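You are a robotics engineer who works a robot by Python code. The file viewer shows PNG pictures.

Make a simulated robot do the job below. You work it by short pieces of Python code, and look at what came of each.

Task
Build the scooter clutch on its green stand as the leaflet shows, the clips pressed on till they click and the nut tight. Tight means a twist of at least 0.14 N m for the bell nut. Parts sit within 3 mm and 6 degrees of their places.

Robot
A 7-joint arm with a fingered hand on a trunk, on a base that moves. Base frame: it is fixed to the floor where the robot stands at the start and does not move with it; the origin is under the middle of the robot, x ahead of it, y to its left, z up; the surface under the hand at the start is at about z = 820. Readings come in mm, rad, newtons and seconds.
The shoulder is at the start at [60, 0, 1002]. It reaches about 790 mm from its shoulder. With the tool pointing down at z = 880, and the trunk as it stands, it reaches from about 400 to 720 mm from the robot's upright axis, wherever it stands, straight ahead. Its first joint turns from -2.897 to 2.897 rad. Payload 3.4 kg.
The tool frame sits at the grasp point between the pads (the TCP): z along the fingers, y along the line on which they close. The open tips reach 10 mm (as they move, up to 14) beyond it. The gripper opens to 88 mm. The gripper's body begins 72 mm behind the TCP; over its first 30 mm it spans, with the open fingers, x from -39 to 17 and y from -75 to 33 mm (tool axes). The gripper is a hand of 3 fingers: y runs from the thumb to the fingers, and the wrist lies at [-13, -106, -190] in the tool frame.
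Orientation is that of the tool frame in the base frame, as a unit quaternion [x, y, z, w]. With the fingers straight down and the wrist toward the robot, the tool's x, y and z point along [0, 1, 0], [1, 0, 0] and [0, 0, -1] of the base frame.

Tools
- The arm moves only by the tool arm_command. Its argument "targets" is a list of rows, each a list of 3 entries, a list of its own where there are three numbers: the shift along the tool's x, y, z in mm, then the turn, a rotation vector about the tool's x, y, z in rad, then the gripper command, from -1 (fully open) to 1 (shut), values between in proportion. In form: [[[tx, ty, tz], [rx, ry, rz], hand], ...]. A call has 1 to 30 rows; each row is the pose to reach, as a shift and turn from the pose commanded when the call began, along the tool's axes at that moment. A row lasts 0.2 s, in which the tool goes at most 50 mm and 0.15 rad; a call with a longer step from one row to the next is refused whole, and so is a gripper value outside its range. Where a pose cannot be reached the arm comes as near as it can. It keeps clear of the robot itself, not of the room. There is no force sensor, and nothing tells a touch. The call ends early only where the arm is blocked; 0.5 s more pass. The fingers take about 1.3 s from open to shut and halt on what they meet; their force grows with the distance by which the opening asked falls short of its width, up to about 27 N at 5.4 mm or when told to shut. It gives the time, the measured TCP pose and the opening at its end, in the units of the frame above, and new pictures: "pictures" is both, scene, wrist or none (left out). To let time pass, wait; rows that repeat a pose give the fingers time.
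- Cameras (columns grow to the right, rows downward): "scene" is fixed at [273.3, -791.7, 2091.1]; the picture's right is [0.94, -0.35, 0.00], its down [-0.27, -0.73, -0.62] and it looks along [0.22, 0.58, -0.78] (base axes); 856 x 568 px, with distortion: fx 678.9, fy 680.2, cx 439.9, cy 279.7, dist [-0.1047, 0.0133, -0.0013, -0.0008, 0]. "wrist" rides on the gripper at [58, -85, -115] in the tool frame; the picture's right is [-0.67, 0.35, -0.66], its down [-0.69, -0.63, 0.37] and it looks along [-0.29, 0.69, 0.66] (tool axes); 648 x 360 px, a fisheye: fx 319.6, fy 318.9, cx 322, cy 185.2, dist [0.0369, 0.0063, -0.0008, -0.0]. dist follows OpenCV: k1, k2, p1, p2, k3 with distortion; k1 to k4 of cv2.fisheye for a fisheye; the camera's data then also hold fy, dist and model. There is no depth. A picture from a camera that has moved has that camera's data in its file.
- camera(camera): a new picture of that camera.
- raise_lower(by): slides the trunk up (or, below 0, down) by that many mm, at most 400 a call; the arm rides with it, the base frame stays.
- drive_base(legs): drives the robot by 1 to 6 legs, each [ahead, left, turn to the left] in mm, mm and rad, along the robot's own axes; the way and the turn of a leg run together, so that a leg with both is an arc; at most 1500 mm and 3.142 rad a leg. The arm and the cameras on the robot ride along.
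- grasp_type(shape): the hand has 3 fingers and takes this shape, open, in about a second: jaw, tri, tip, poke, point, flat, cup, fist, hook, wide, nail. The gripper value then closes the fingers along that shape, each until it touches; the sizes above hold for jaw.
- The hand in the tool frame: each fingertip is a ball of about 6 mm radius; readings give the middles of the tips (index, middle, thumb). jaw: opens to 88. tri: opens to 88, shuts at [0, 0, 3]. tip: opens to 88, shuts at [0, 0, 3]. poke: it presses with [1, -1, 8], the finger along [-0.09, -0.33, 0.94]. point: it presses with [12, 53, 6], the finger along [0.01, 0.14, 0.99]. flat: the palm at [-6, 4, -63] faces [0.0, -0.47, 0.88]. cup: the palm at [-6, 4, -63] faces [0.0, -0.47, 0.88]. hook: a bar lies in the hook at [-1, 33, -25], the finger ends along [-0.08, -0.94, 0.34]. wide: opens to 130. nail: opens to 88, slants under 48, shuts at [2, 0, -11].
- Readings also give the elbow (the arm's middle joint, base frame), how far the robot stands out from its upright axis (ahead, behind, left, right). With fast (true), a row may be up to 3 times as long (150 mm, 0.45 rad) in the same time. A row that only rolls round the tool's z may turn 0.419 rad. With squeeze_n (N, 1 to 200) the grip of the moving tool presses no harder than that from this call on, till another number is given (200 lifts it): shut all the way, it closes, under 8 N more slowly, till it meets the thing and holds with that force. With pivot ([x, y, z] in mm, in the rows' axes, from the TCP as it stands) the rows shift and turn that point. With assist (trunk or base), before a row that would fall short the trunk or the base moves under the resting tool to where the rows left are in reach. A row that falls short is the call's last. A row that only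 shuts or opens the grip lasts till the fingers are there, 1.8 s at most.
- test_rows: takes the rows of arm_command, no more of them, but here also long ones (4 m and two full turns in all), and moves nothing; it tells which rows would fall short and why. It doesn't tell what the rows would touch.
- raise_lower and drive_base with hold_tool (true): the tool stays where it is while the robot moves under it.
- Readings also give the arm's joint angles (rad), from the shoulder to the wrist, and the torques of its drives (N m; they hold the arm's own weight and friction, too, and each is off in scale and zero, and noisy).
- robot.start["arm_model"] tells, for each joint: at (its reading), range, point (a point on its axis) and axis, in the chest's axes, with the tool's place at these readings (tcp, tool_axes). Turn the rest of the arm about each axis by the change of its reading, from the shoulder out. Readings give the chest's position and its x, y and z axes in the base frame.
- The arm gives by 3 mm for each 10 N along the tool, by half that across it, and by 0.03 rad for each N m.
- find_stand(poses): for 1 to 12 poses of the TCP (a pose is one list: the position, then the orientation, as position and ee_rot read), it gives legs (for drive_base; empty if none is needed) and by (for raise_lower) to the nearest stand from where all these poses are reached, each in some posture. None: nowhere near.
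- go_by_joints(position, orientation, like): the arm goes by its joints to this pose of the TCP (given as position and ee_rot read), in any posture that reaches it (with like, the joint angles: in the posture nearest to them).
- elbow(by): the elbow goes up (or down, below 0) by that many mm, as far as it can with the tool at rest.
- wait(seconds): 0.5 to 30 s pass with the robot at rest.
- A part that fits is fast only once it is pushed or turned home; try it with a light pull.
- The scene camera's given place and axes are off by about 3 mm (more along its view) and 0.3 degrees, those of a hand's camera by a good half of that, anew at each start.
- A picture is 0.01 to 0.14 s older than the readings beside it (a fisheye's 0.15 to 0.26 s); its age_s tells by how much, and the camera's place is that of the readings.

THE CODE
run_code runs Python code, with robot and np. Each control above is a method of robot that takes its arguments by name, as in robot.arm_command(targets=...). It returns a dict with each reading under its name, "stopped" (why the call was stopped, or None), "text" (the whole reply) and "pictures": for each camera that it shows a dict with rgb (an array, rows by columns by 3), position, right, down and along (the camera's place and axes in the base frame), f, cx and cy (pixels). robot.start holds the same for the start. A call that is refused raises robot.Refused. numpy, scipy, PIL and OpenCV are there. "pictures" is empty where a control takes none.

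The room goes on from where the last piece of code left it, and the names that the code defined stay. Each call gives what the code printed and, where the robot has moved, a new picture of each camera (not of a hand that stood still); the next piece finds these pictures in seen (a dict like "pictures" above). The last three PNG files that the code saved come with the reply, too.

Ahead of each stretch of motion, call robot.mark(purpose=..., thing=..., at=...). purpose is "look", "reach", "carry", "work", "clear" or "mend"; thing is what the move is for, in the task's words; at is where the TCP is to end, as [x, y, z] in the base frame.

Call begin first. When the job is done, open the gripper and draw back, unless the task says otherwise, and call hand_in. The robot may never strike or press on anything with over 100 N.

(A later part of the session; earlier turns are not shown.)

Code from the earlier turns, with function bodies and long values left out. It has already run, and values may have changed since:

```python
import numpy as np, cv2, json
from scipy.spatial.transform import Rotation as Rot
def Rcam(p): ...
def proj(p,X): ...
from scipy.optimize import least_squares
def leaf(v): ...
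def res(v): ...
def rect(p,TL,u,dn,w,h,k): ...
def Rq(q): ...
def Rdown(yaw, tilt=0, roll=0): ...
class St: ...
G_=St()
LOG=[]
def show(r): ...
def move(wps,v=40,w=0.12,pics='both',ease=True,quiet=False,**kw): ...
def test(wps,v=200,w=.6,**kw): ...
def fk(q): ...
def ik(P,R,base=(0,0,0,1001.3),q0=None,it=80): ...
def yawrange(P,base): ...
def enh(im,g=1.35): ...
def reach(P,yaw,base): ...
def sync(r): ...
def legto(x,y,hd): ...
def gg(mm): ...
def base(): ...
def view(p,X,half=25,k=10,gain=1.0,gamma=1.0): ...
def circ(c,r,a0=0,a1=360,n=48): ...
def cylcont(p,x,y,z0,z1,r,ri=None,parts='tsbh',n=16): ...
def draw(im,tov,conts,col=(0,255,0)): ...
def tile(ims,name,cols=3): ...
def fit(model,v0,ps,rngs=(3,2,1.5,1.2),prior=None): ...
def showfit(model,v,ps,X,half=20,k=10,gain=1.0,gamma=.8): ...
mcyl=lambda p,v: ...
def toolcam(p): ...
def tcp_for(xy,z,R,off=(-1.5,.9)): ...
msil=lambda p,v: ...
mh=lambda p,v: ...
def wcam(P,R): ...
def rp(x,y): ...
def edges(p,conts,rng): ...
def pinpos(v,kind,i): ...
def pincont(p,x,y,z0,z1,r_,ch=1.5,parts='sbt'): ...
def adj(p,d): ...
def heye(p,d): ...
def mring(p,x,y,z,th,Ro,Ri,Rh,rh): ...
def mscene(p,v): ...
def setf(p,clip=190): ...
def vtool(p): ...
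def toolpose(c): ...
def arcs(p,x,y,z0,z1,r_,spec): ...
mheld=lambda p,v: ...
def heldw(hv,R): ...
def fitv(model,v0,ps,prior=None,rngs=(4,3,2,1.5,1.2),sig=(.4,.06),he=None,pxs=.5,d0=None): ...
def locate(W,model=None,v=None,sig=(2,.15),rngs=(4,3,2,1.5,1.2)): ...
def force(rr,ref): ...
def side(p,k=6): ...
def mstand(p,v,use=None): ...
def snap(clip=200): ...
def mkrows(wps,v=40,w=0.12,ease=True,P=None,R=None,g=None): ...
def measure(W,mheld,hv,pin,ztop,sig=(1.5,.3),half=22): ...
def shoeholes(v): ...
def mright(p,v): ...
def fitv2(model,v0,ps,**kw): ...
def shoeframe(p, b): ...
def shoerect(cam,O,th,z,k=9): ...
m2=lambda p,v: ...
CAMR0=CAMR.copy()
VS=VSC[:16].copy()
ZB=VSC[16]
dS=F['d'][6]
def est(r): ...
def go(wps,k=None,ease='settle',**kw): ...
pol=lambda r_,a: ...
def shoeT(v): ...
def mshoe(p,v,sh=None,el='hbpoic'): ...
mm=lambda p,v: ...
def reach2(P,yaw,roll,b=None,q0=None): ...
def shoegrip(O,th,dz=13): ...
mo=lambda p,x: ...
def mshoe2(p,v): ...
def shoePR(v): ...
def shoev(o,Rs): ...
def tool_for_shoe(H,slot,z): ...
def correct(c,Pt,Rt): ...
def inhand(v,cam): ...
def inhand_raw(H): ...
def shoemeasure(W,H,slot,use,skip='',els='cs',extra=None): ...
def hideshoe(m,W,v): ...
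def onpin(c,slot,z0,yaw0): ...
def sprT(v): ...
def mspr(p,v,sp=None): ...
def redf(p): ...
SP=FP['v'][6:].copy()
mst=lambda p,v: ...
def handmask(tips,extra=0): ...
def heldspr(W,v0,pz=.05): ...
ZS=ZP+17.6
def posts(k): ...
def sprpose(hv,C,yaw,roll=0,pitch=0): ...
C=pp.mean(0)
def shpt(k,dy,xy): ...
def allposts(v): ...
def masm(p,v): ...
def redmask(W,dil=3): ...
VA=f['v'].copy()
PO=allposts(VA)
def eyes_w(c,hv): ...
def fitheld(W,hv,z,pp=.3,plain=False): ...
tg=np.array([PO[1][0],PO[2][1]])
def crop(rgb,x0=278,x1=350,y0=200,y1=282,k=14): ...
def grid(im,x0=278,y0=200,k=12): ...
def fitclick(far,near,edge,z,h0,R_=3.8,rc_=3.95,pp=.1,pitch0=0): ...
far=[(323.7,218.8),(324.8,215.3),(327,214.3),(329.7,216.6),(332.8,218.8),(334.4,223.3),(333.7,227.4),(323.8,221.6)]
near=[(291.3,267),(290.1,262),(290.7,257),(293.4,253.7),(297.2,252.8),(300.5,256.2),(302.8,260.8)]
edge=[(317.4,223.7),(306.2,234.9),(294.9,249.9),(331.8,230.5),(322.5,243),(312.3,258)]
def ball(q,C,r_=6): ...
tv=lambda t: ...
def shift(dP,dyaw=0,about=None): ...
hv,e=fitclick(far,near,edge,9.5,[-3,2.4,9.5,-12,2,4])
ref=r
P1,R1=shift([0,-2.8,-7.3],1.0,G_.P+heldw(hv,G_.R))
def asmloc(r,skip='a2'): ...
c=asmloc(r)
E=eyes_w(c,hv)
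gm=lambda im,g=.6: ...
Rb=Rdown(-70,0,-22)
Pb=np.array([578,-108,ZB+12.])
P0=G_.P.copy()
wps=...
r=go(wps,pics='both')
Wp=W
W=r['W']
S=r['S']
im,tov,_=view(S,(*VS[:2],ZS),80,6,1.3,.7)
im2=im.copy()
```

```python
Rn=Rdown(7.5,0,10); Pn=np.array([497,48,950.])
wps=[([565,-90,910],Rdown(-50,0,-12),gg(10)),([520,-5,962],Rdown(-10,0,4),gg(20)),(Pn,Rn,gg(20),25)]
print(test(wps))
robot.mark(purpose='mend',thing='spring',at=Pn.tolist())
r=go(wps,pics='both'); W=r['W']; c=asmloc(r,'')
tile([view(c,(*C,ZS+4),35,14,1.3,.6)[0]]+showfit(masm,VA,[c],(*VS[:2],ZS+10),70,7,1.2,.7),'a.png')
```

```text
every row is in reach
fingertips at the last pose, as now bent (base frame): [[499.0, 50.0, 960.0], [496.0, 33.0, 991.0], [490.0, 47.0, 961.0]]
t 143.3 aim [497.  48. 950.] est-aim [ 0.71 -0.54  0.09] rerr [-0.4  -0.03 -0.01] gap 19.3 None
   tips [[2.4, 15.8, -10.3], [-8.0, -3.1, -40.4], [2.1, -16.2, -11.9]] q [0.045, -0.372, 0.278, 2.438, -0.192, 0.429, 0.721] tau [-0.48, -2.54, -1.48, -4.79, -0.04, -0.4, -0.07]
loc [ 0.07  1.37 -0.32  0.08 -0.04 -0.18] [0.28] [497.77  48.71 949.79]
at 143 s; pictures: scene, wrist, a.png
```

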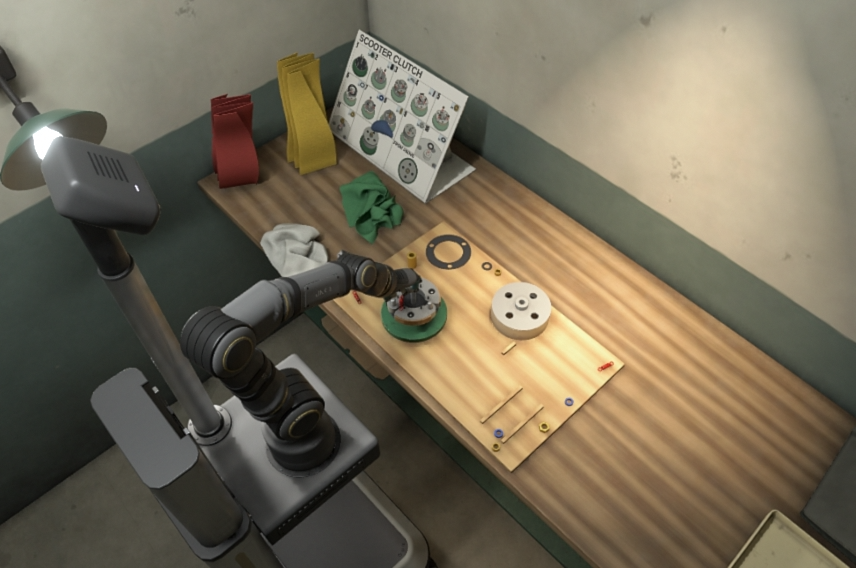

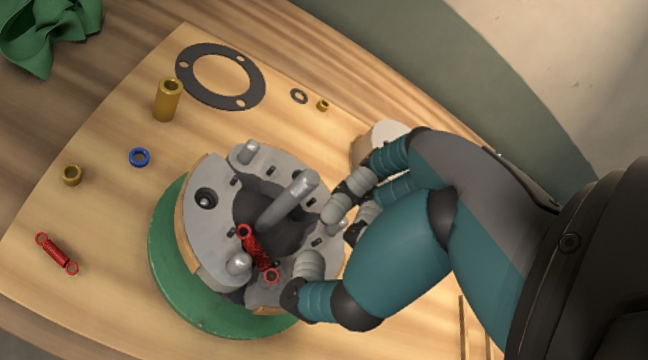

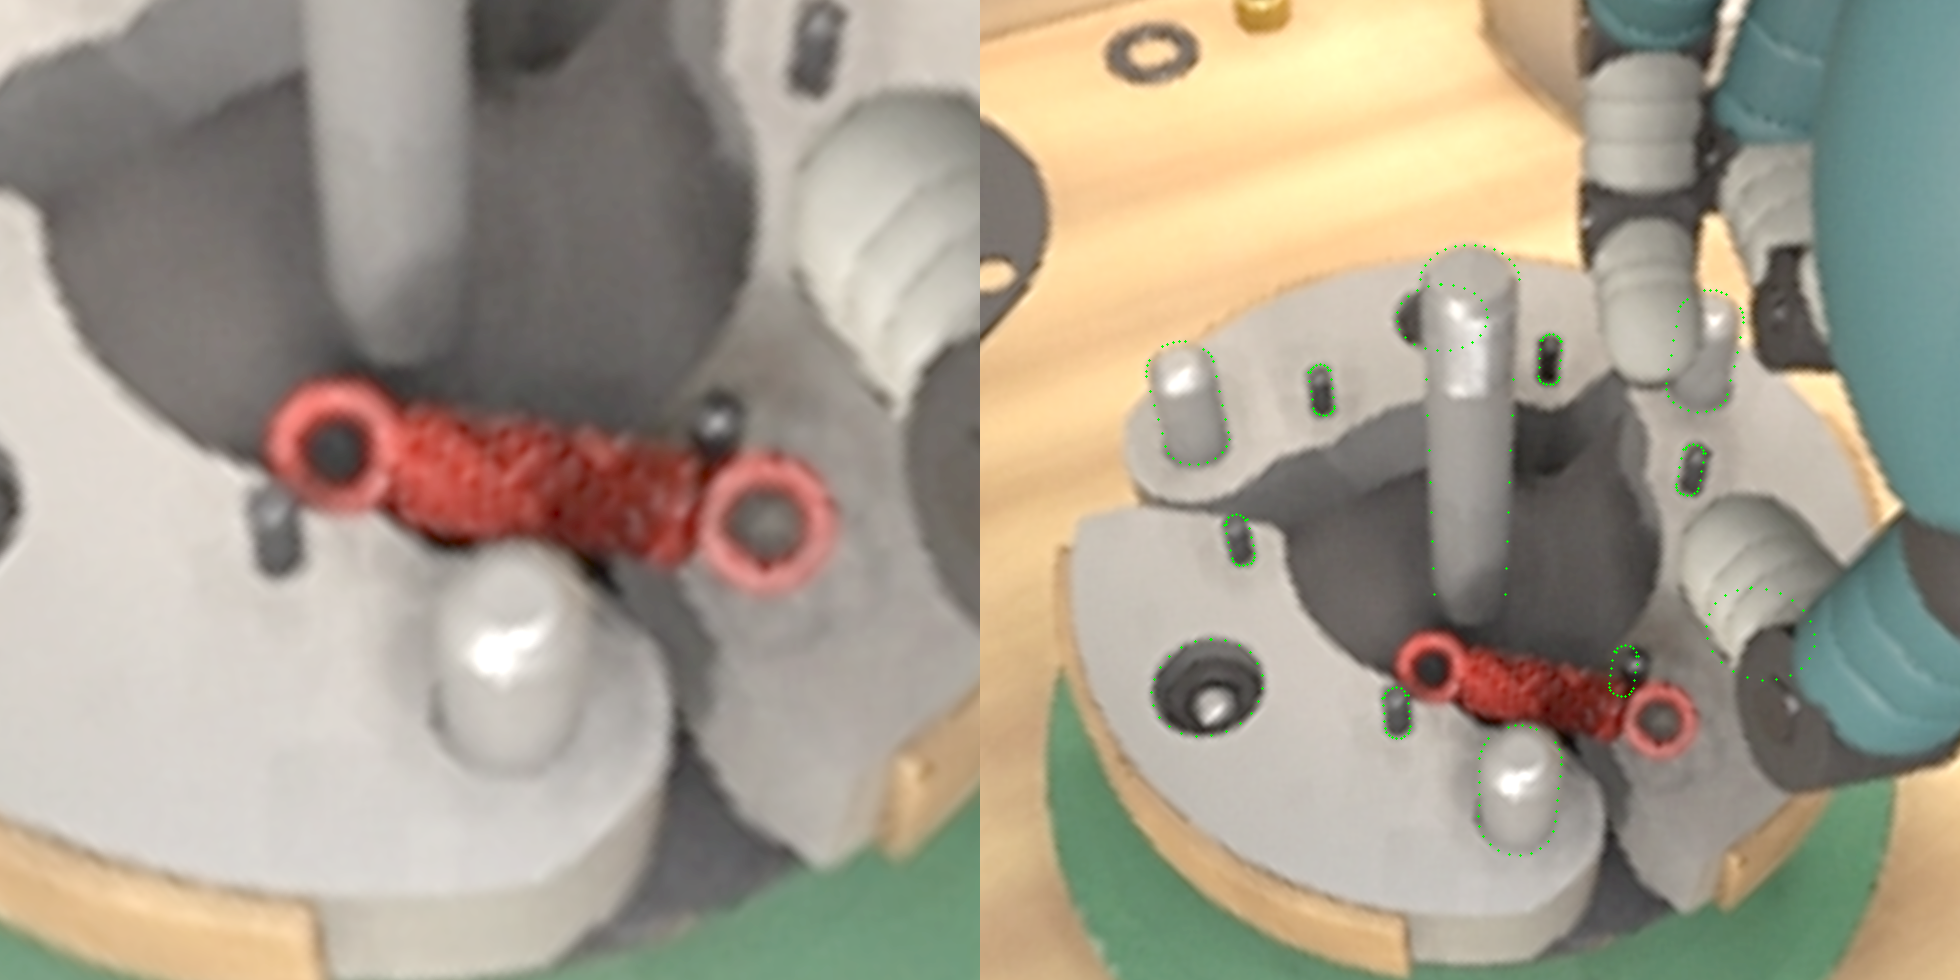

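```python
f=fitv(masm,VA,[W],prior=[2,.5,.5,.5,3,10,10,10,10,10]+[3]*6,sig=(2.5,.3),rngs=(4,3,2,1.5,1.2)); print(f['v'],f['d'],f['med']); c=f['cams'][0]; VA=f['v'].copy(); PO=allposts(VA); print(np.array(PO).reshape(-1,2)); cL=c
q=redf(c); q['mask']=W['hmask']; S=r['S']; qs=redf(S)
for pr in ([0,0,20,0,.3,0],[0,0,0,0,0,0]):
    v,e=fit(mspr,[499,61,VA[0]+3.9,-105,0,25],[q],rngs=(6,5,4,3,2,1.5,1.2),prior=pr); print(v,e,sprT(v)[0]([[-SP[0],0,0],[SP[0],0,0]]))
    if pr[2]: vs=v
tile(showfit(mspr,vs,[c,S],(*C,ZS+4),30,15,1.3,.7),'a.png')
```

```text
[900.05  -0.59  -0.32   1.07   8.5    1.68  34.01 -24.24  34.07 -89.19  -0.28   0.22   0.58   0.13   0.77  -0.22] [[-0.04  1.25 -0.05  0.17 -0.06 -0.2 ]] [0.2]
[[555.9   90.87]
 [560.47  54.6 ]
 [499.07  80.36]
 [528.09 102.59]
 [537.09  34.7 ]
 [503.    47.89]]
[ 500.62   60.42  903.96 -108.61    0.21   16.19] 0.475309808601344 [[505.59  75.18 904.01]
 [495.65  45.67 903.9 ]]
[497.19  60.45 910.05 -99.1   16.8   12.71] 0.4379374667279007 [[499.55  75.17 914.55]
 [494.84  45.74 905.55]]
at 143 s; pictures: a.png
```

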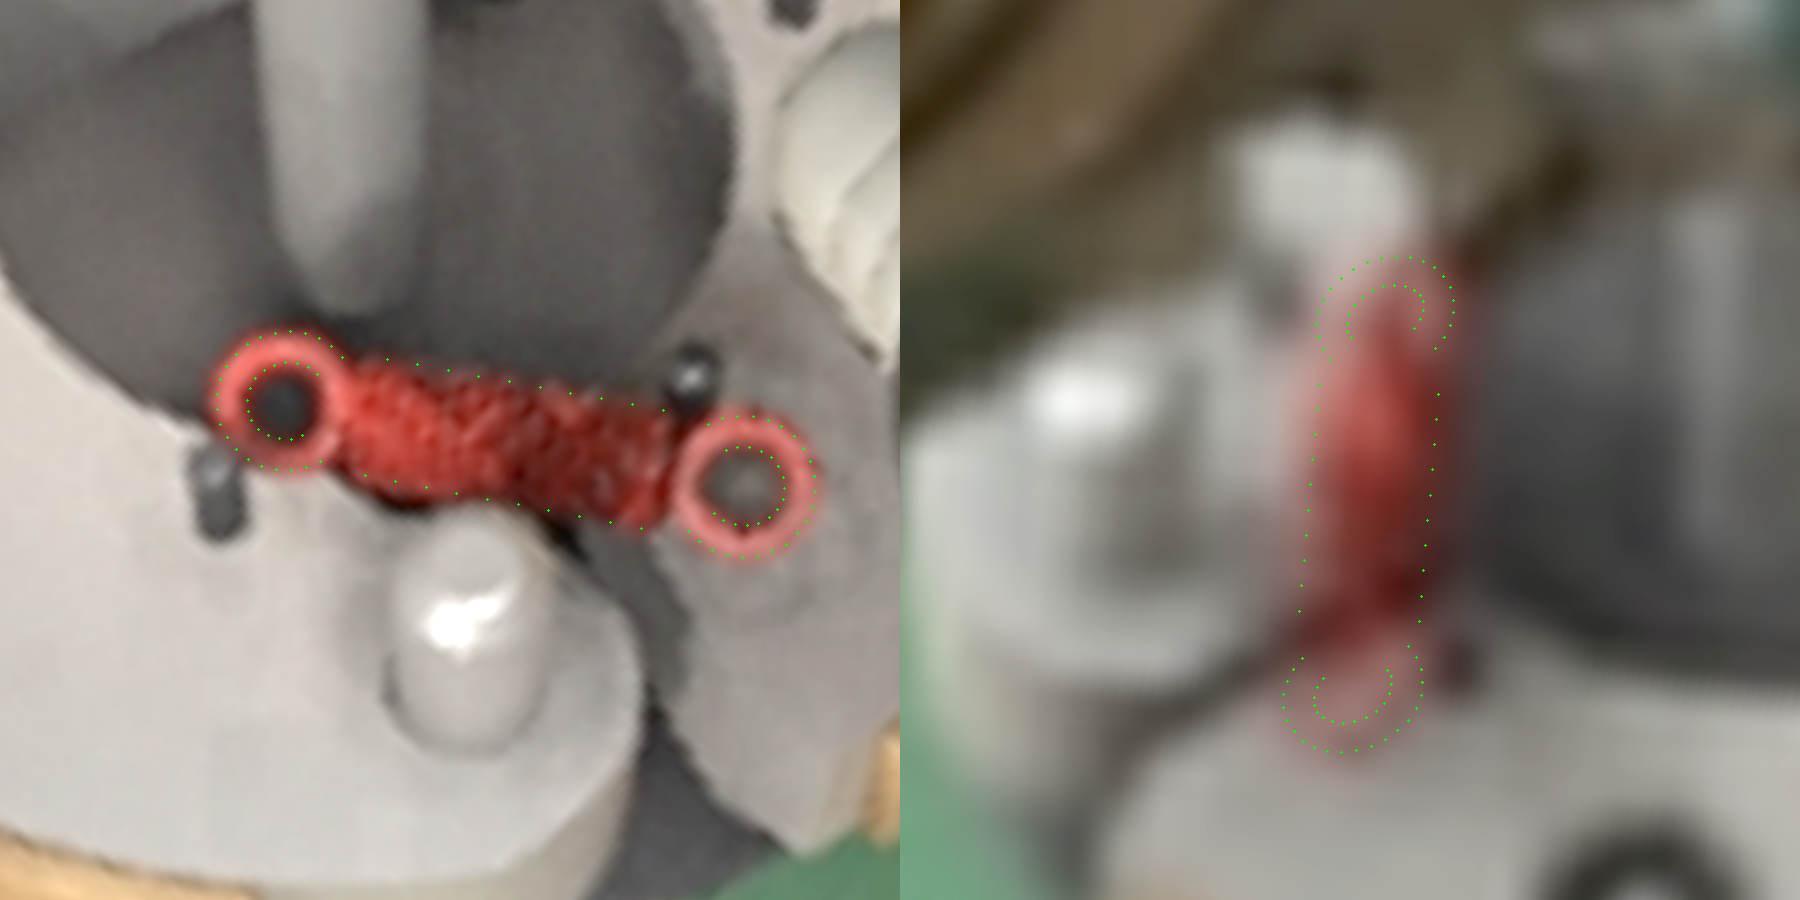

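```python
TIP=np.array([1.2,-.5,-11.3])
def tcp_tip(X,R): return np.array(X,float)-R@TIP
Gp=sprT(vs)[0]([6.8,0,0]); Rg=Rdown(.5,0,12); Pg=tcp_tip([Gp[0],Gp[1],VA[0]+7],Rg); print(Gp,Pg)
P1,R1=correct(c,Pg+[0,0,20],Rg)
robot.mark(purpose='mend',thing='spring',at=Pg.tolist())
r=go([(P1,R1,gg(14))],v=14,pics='wrist'); W=r['W']; c=asmloc(r,''); print(Pg-toolpose(c)[0],Rot.from_matrix(Rg@toolpose(c)[1].T).as_rotvec(degrees=True))
q=redf(c); q['mask']=W['hmask']; q0=redf(cL); q0['mask']=np.zeros((360,648),np.uint8)
v,e=fit(mspr,vs,[q,q0],rngs=(3,2,1.5,1.2),prior=[0,0,.1,0,.1,0]); print(v,e)
tile(showfit(mspr,v,[c],(*C,ZS+8),35,14,1.3,.7)+showfit(masm,VA,[c],(*VS[:2],ZS+10),70,7,1.2,.7),'a.png')
```

```text
[498.45  53.98 903.93] [498.94  55.16 895.75]
t 144.6 aim [498.74  54.01 915.76] est-aim [-1.76  0.29  0.59] rerr [ 0.32  0.05 -0.05] gap 15.1 None
   tips [[1.5, 13.1, -9.6], [-8.0, -3.1, -40.4], [2.4, -14.4, -11.2]] q [0.257, -0.311, 0.538, 2.492, -0.346, 0.314, 1.068] tau [-0.12, -3.15, -1.24, -4.39, -0.12, -0.36, -0.02]
loc [ 0.08  1.49  0.74 -0.14 -0.08  0.37] [0.22] [497.44  56.02 917.29]
[  1.5   -0.87 -21.53] [ 0.   -0.   -0.52]
[ 500.19   60.51  904.76 -108.99   -0.85   21.25] 0.37358199422325133
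at 145 s; pictures: scene, wrist, a.png
```

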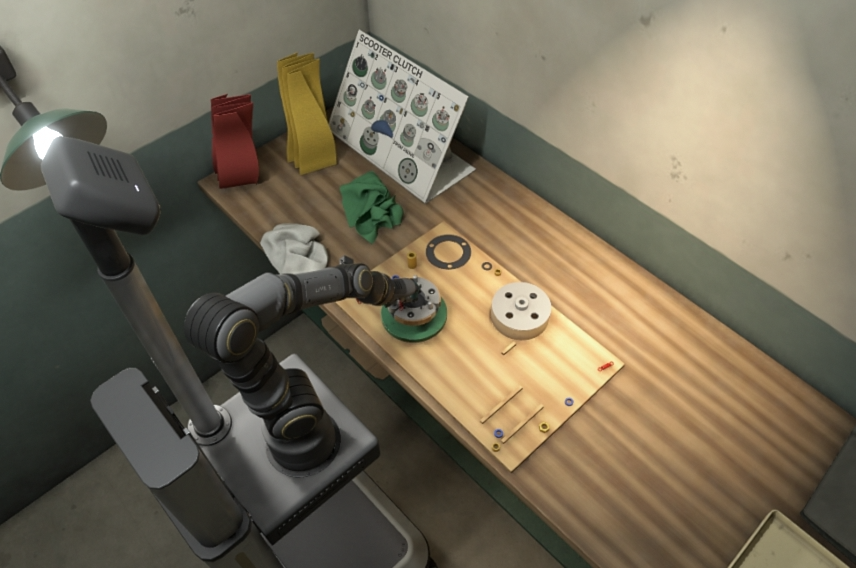

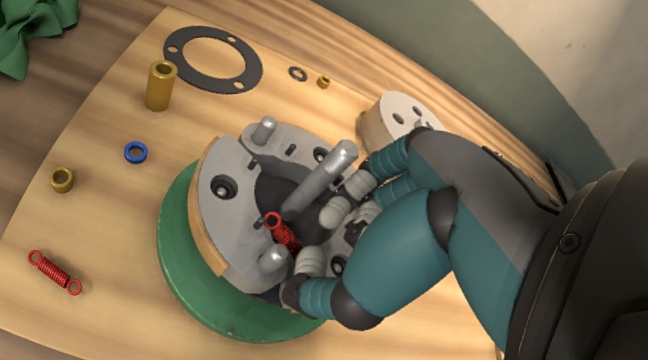

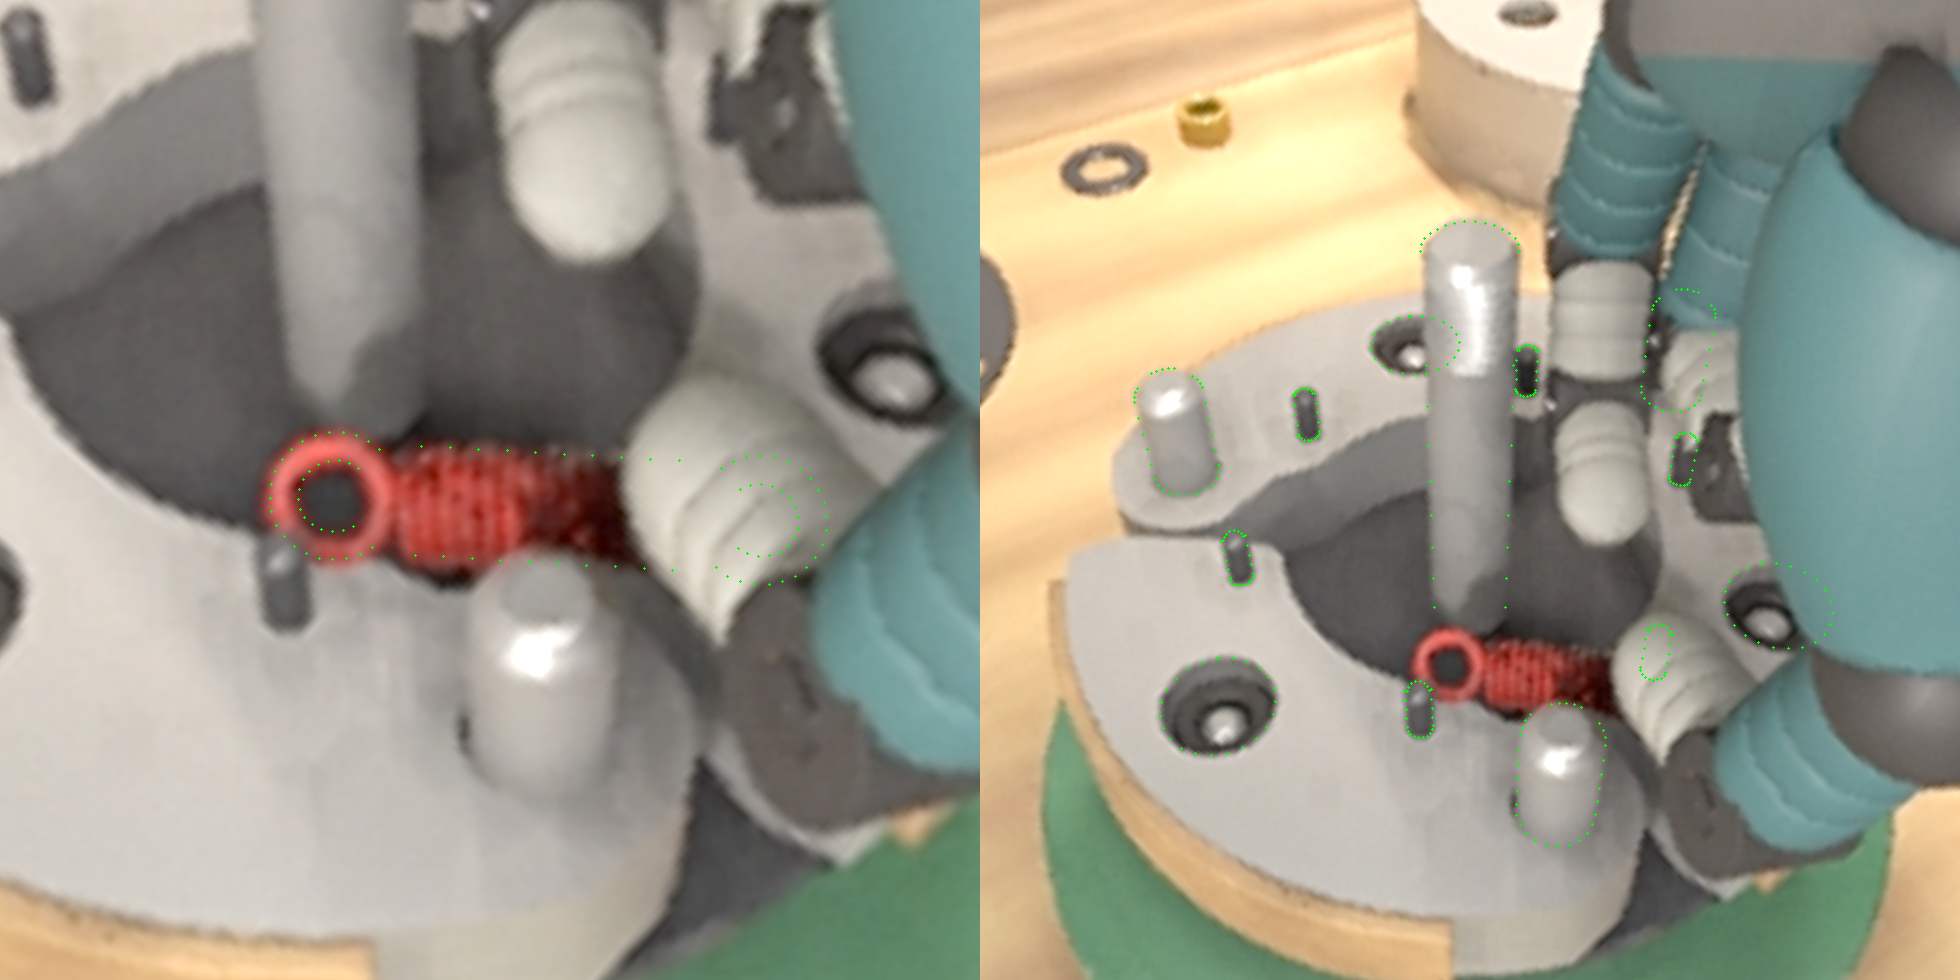

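```python
ref=r
Rg=Rdown(1.5,0,12); Pg=tcp_tip([Gp[0]-.2,Gp[1]-.3,VA[0]+7],Rg)
P1,R1=correct(c,Pg,Rg)
r=go([(P1+[0,0,16],R1,None,6),(P1,R1,None,5)],pics='wrist'); W=r['W']; c=asmloc(r,'b2a2p2h2'); print(Pg-toolpose(c)[0],force(r,ref))
tile(showfit(mspr,v,[c],(*C,ZS+8),35,14,1.3,.7)+showfit(masm,VA,[c],(*VS[:2],ZS+10),70,7,1.2,.7),'a.png')
```

```text
t 146.4 aim [499.32  52.96 894.46] est-aim [-1.98  0.75 -0.46] rerr [ 0.03 -0.18 -0.04] gap 14.7 None
   tips [[2.1, 13.9, -9.5], [-8.0, -3.1, -40.4], [2.4, -14.4, -11.2]] q [0.387, -0.265, 0.67, 2.524, -0.454, 0.225, 1.182] tau [0.0, -1.85, -1.33, -4.43, -0.12, -0.27, 0.0]
loc [ 1.07  1.39  0.09  0.17 -0.19 -0.06] [0.19] [498.78  55.38 894.28]
[-0.06 -0.51  1.47] [-1.86 -0.61  2.74]
at 146 s; pictures: scene, wrist, a.png
```

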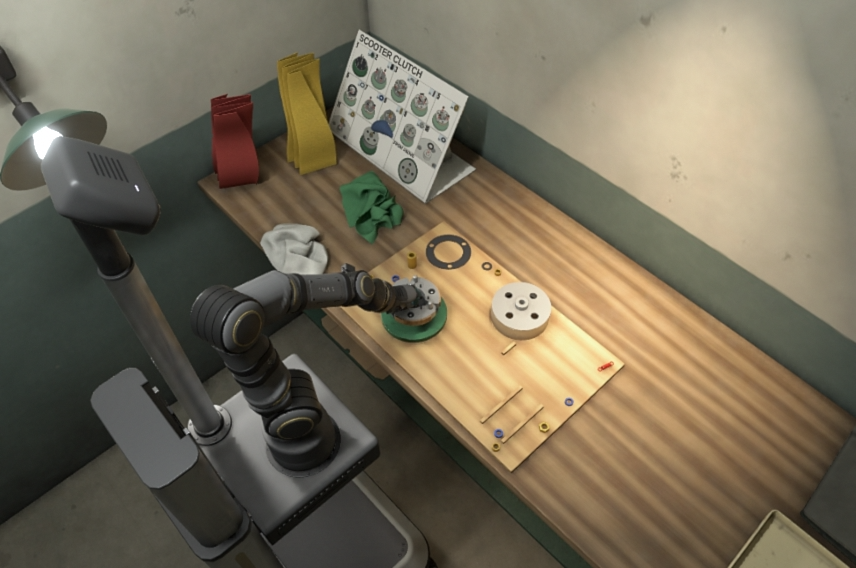

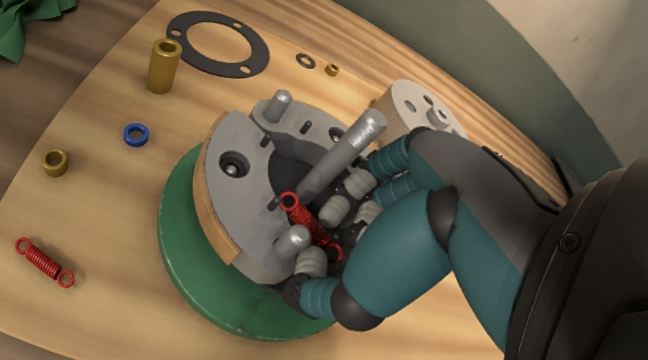

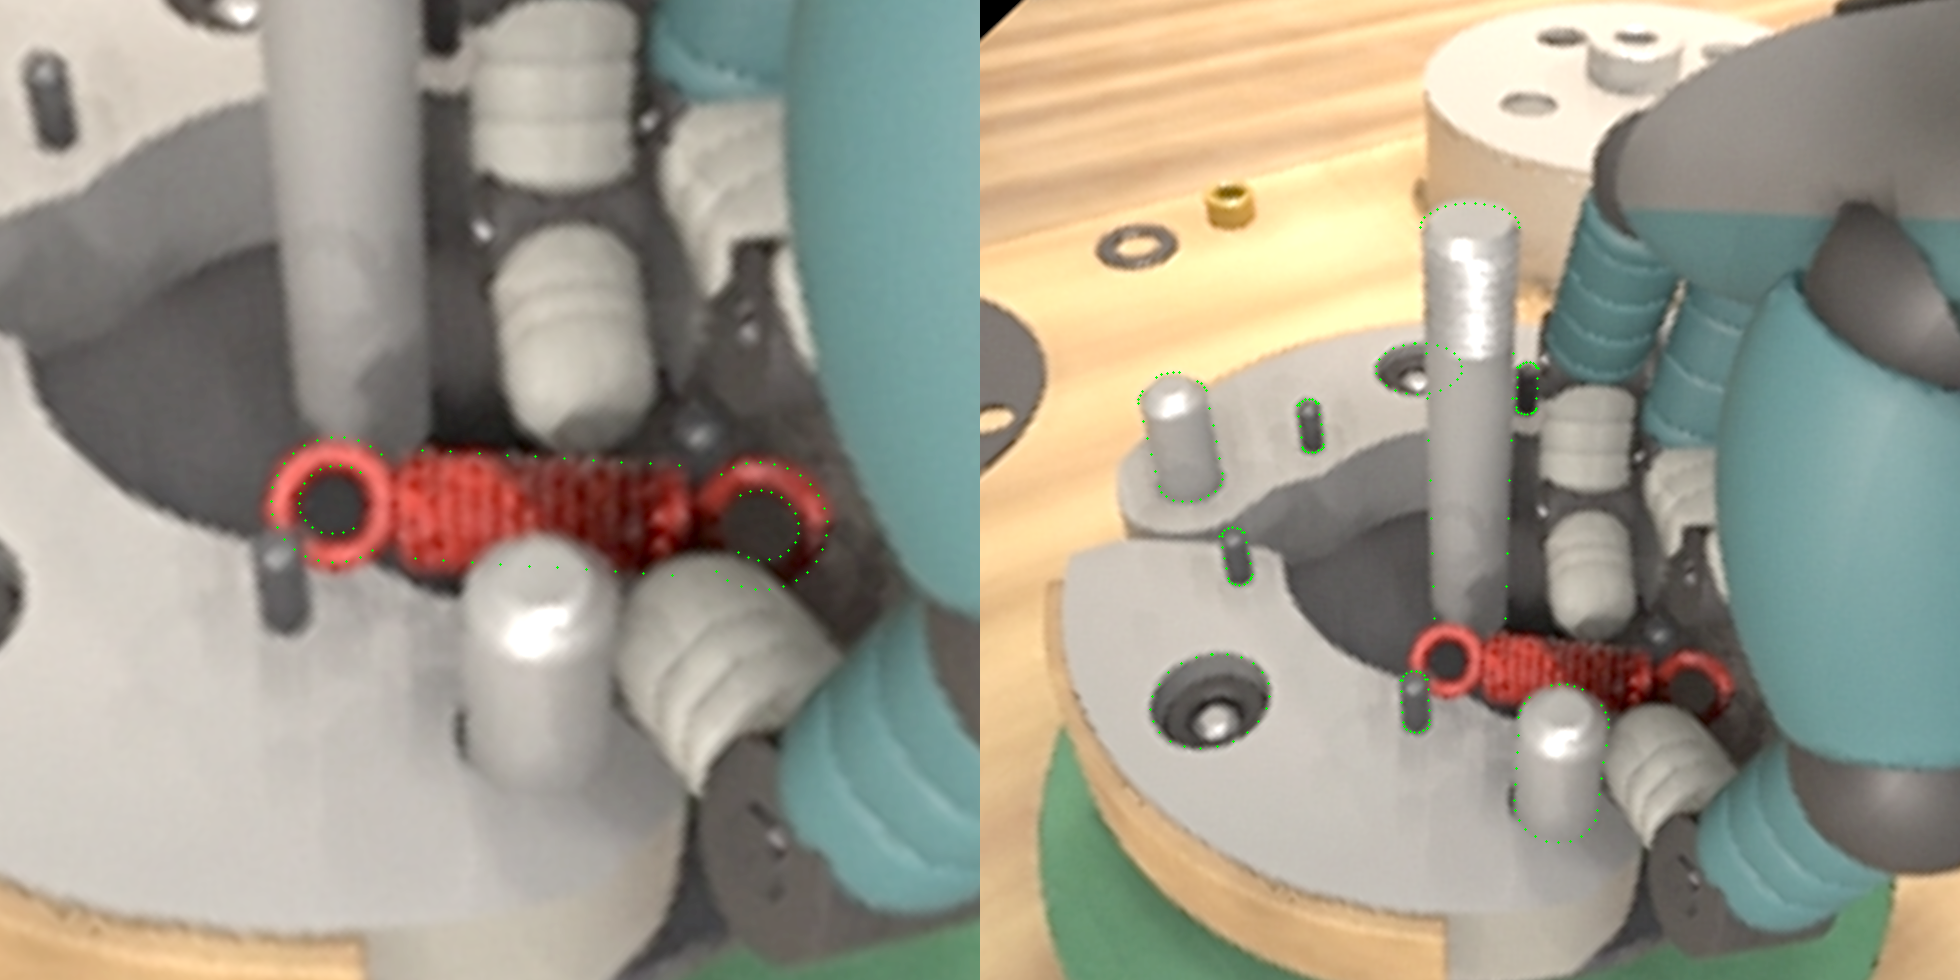

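```python
def grip(g,sq=None,pre=None,pics='wrist',hold=0):
    rows=[]; P=G_.P; 
    if pre is not None:
        P=G_.P+np.array(pre); rows.append([(G_.R.T@(P-G_.P)).round(3).tolist(),[0,0,0],G_.g])
    t=(G_.R.T@(P-G_.P)).round(3).tolist(); rows+= [[t,[0,0,0],g]]*(1+hold)
    kw={} if sq is None else dict(squeeze_n=sq)
    r=robot.arm_command(targets=rows,pictures=pics,**kw); G_.P=P;G_.g=g;G_.last=r; LOG.append(r)
    print('t %.1f'%r['clock'],'gap',r['finger_gap'],'tips',r['fingertips'],r['stopped'])
    return addW(r)
def addW(r):
    if 'wrist' in r['pictures']:
        e,d=est(r); R=Rq(r['ee_rot']); p=r['pictures']['wrist']
        q=wcam(e,Rot.from_matrix([R,Rcam(p)@CAMR0.T]).mean().as_matrix()); q['rgb']=p['rgb']; setf(q,200)
        q['mask']=handmask(r['fingertips'],2); q['hmask']=q['mask']; q['sig']=(1.2,.15); r['W']=q
    if 'scene' in r['pictures']: r['S']=adj(r['pictures']['scene'],dS)
    return r
r=grip(1,4,pre=[0,-.3,.8]); W=r['W']; c=asmloc(r,'b2a2p2h2')
tile(showfit(mspr,v,[c],(*C,ZS+8),35,14,1.3,.7),'a.png')
```

```text
t 147.8 gap 9.3 tips [[3.2, 9.0, -11.1], [-7.2, -2.8, -44.2], [1.9, -12.4, -12.7]] None
loc [-0.11  1.3  -0.77  0.21 -0.17 -0.03] [0.21] [498.93  55.48 893.97]
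at 148 s; pictures: scene, wrist, a.png
```

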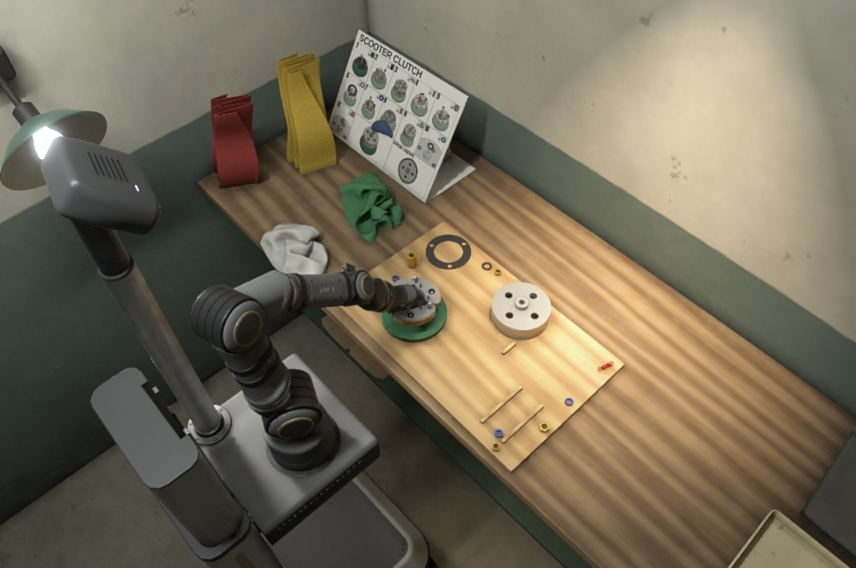

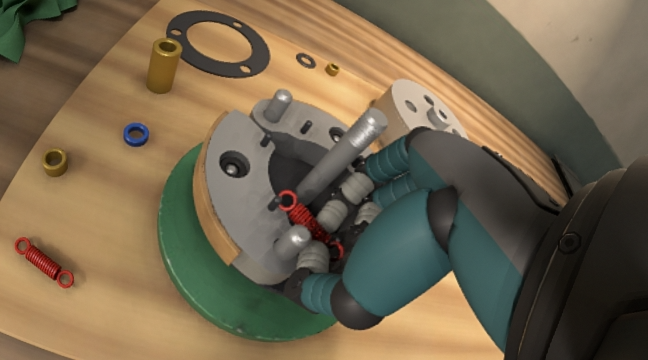

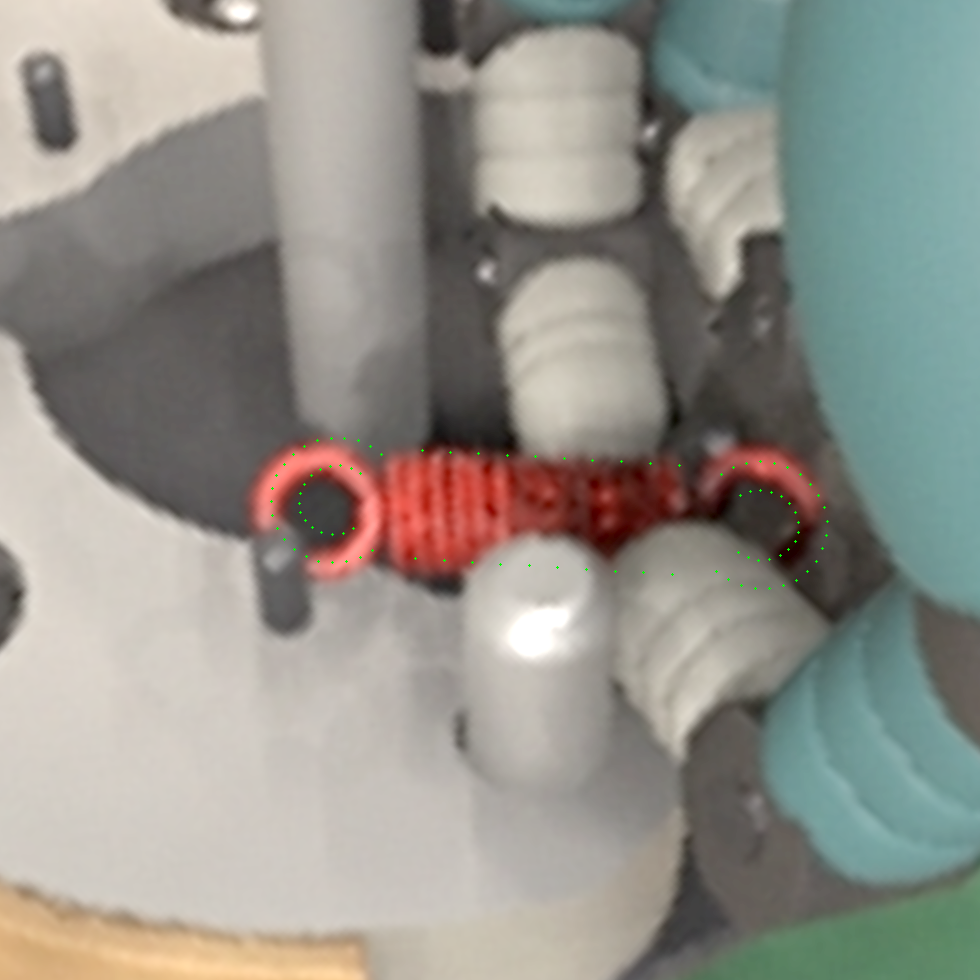

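```python
robot.mark(purpose='mend',thing='spring',at=(G_.P+[0,0,20]).tolist())
r=go([(G_.P+[0,0,20],None,1)],v=6,pics='wrist'); W=r['W']; c=asmloc(r,'b2a2p2h2')
q=redf(vtool(W)); q['mask']=W['hmask']
Pe,Re=toolpose(c)
im,tov,_=view(vtool(W),(0,6,10),30,16,1.3,.7)
tile([view(c,(*C,ZS+16),35,14,1.3,.7)[0],im],'a.png')
```

```text
t 149.5 aim [498.53  52.96 915.08] est-aim [ 0.04  1.3  -1.27] rerr [ 0.01 -0.12  0.06] gap 4.3 None
   tips [[3.2, 6.7, -9.7], [-7.2, -2.8, -44.2], [2.0, -9.5, -11.7]] q [0.257, -0.305, 0.532, 2.496, -0.346, 0.302, 1.056] tau [-0.4, -3.02, -1.53, -4.55, -0.04, -0.32, 0.0]
loc [-0.2   1.37  0.84  0.11 -0.16 -0.01] [0.19] [498.7   55.86 914.83]
at 150 s; pictures: scene, wrist, a.png
```

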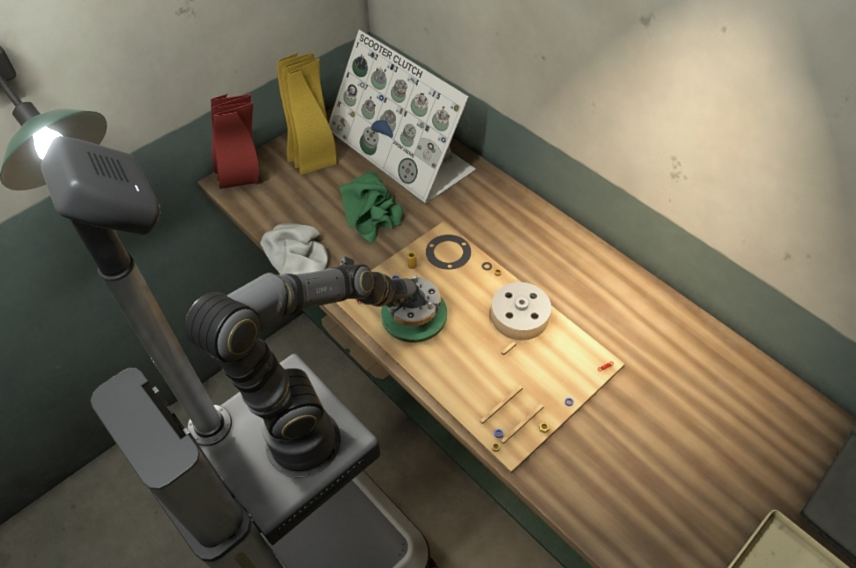

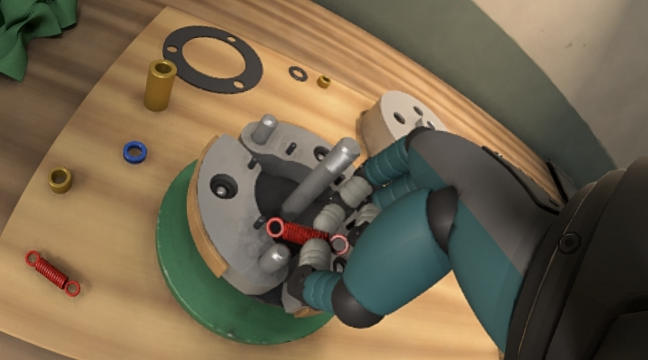

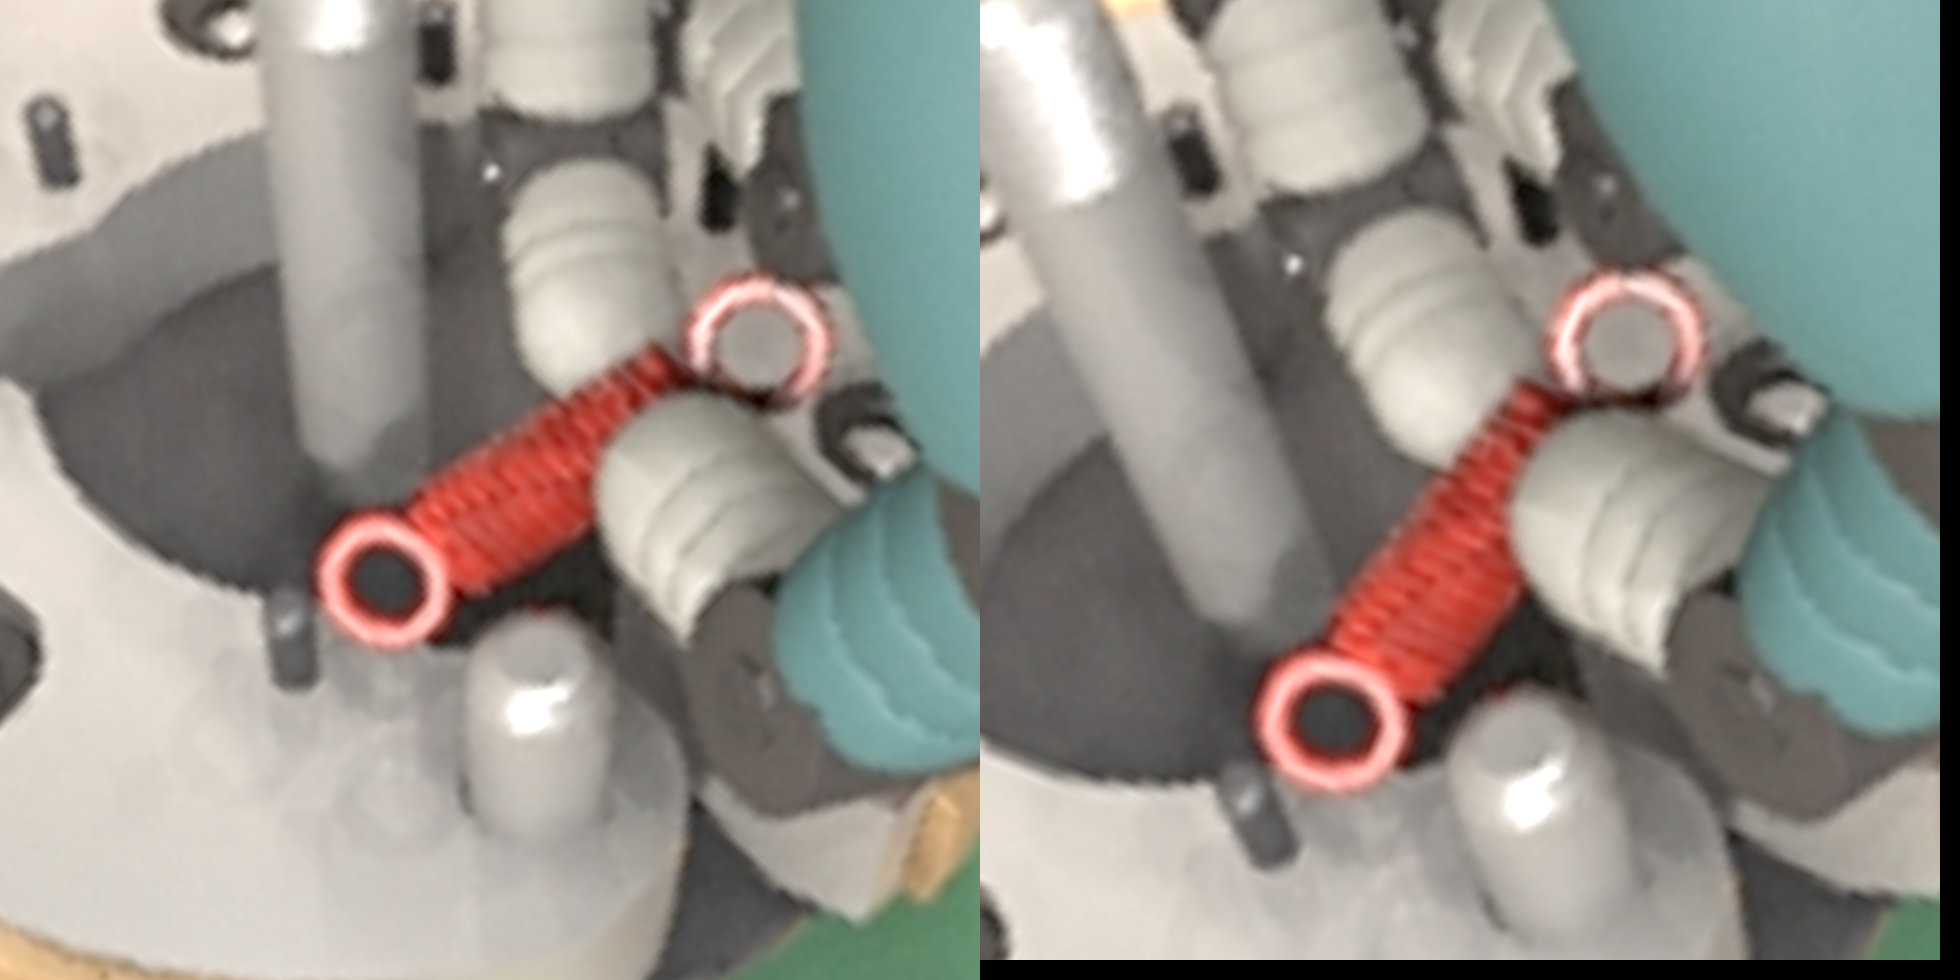

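```python
def mspr2(p,v):
    return mspr(p,v[:6],[SP[0],v[6],v[7],v[8],SP[4],SP[5]])
def pinchv(u):
    # u: s (grip along axis from centre), y, z of axis at the pinch, yaw, pitch, roll  (vtool frame; pinch at tool x=XP)
    _,R=sprT([0,0,0,u[3],u[4],u[5]]); return np.r_[np.array([u[1],XP,u[2]])+R[:,0]*u[0],u[3:]]
XP=2.2
mpin=lambda p,u: mspr2(p,pinchv(u))
def heldpin(W,u0,pr,red=False,rngs=(5,4,3,2,1.5,1.2),mask=None):
    q=vtool(W); q=redf(q) if red else setf(q,160); q['mask']=W['hmask'] if mask is None else mask
    u,e=fit(mpin,u0,[q],rngs=rngs,prior=pr); return u,e,q
mk=np.zeros((360,648),np.uint8); cv2.circle(mk,(314,252),17,1,-1); cv2.circle(mk,(324,222),12,1,-1)
ims=[]
for y0 in (-1.4,):
  for red in (True,False):
    u,e,q=heldpin(W,[7,y0,11,90,10,-30,4.74,2.8,4],[0,5,0,0,0,0,1,1,1],red,mask=mk); print(u,e); ims+=showfit(mpin,u,[q],(0,6,10),26,18,1.3,.7)
tile(ims,'a.png')
```

```text
[ 8.84 -1.41 13.77 85.4  28.68 10.97  4.24  4.67  0.42] 0.01574025229339171
[  6.75  -1.41  14.04  82.5   36.62 -63.73   3.63   3.73   3.96] 0.20703228288945524
at 150 s; pictures: a.png
```

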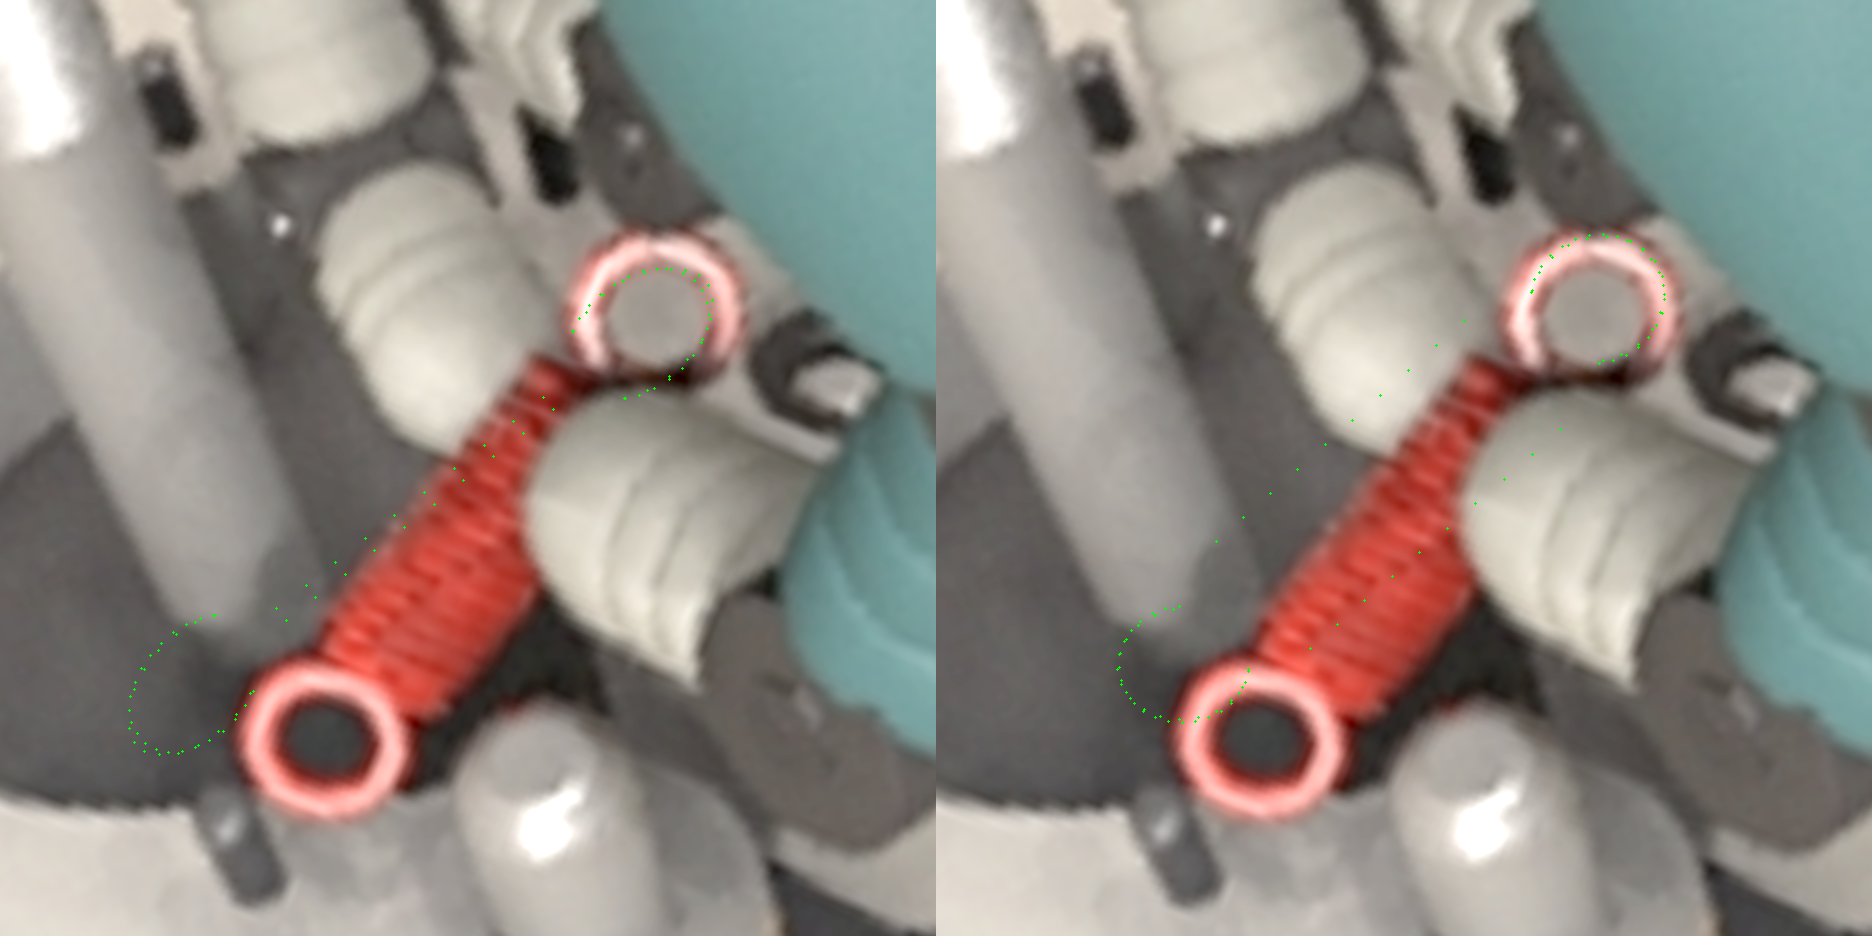

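```python
q=vtool(W); _,tov,topx=view(q,(0,6,10),26,18)
def from_eyes(pA,pB,y0,roll=-30):
    q=wcam(np.zeros(3),Rdown(0))
    def ff(x):
        u=[x[0],y0,x[1],x[2],x[3],roll]; T,_=sprT(pinchv(u)); return (proj(q,T([[SP[0],0,0],[-SP[0],0,0]]))-np.array([pA,pB])).ravel()
    o=least_squares(ff,[7,11,90,10]); x=o.x; return np.array([x[0],y0,x[1],x[2],x[3],roll])
pA,pB=topx(327,738),topx(657,318); print(pA,pB)
for y0 in(-4,-3,-2,-1.4,0,1): print(from_eyes(pA,pB,y0))
ims=[]
for red in (True,False):
    u,e,q=heldpin(W,np.r_[from_eyes(pA,pB,-1.4),4.74,2.8,4],[0,20,0,0,0,0,1,1,3],red,rngs=(2,1.5,1.2),mask=mk); print(u,e); ims+=showfit(mpin,u,[q],(0,6,10),26,18,1.3,.7)
tile(ims,'a.png')
```

```text
[275.15 227.08] [338.02 244.4 ]
[  6.39  -4.    14.15 113.44  10.19 -30.  ]
[  5.39  -3.    12.19 112.37  12.46 -30.  ]
[  4.44  -2.    10.23 111.19  14.92 -30.  ]
[  3.89  -1.4    9.05 110.4   16.53 -30.  ]
[  2.68   0.     6.31 108.17  20.92 -30.  ]
[  1.89   1.     4.35 105.78  25.32 -30.  ]
[  3.65  -1.4    9.7  110.87  16.79  -6.7    5.11   2.6    3.97] 0.14148762860161251
[  3.49  -1.4    8.94 107.9   20.66 -34.69   4.4    3.01   4.16] 0.22183859439846706
at 150 s; pictures: a.png
```

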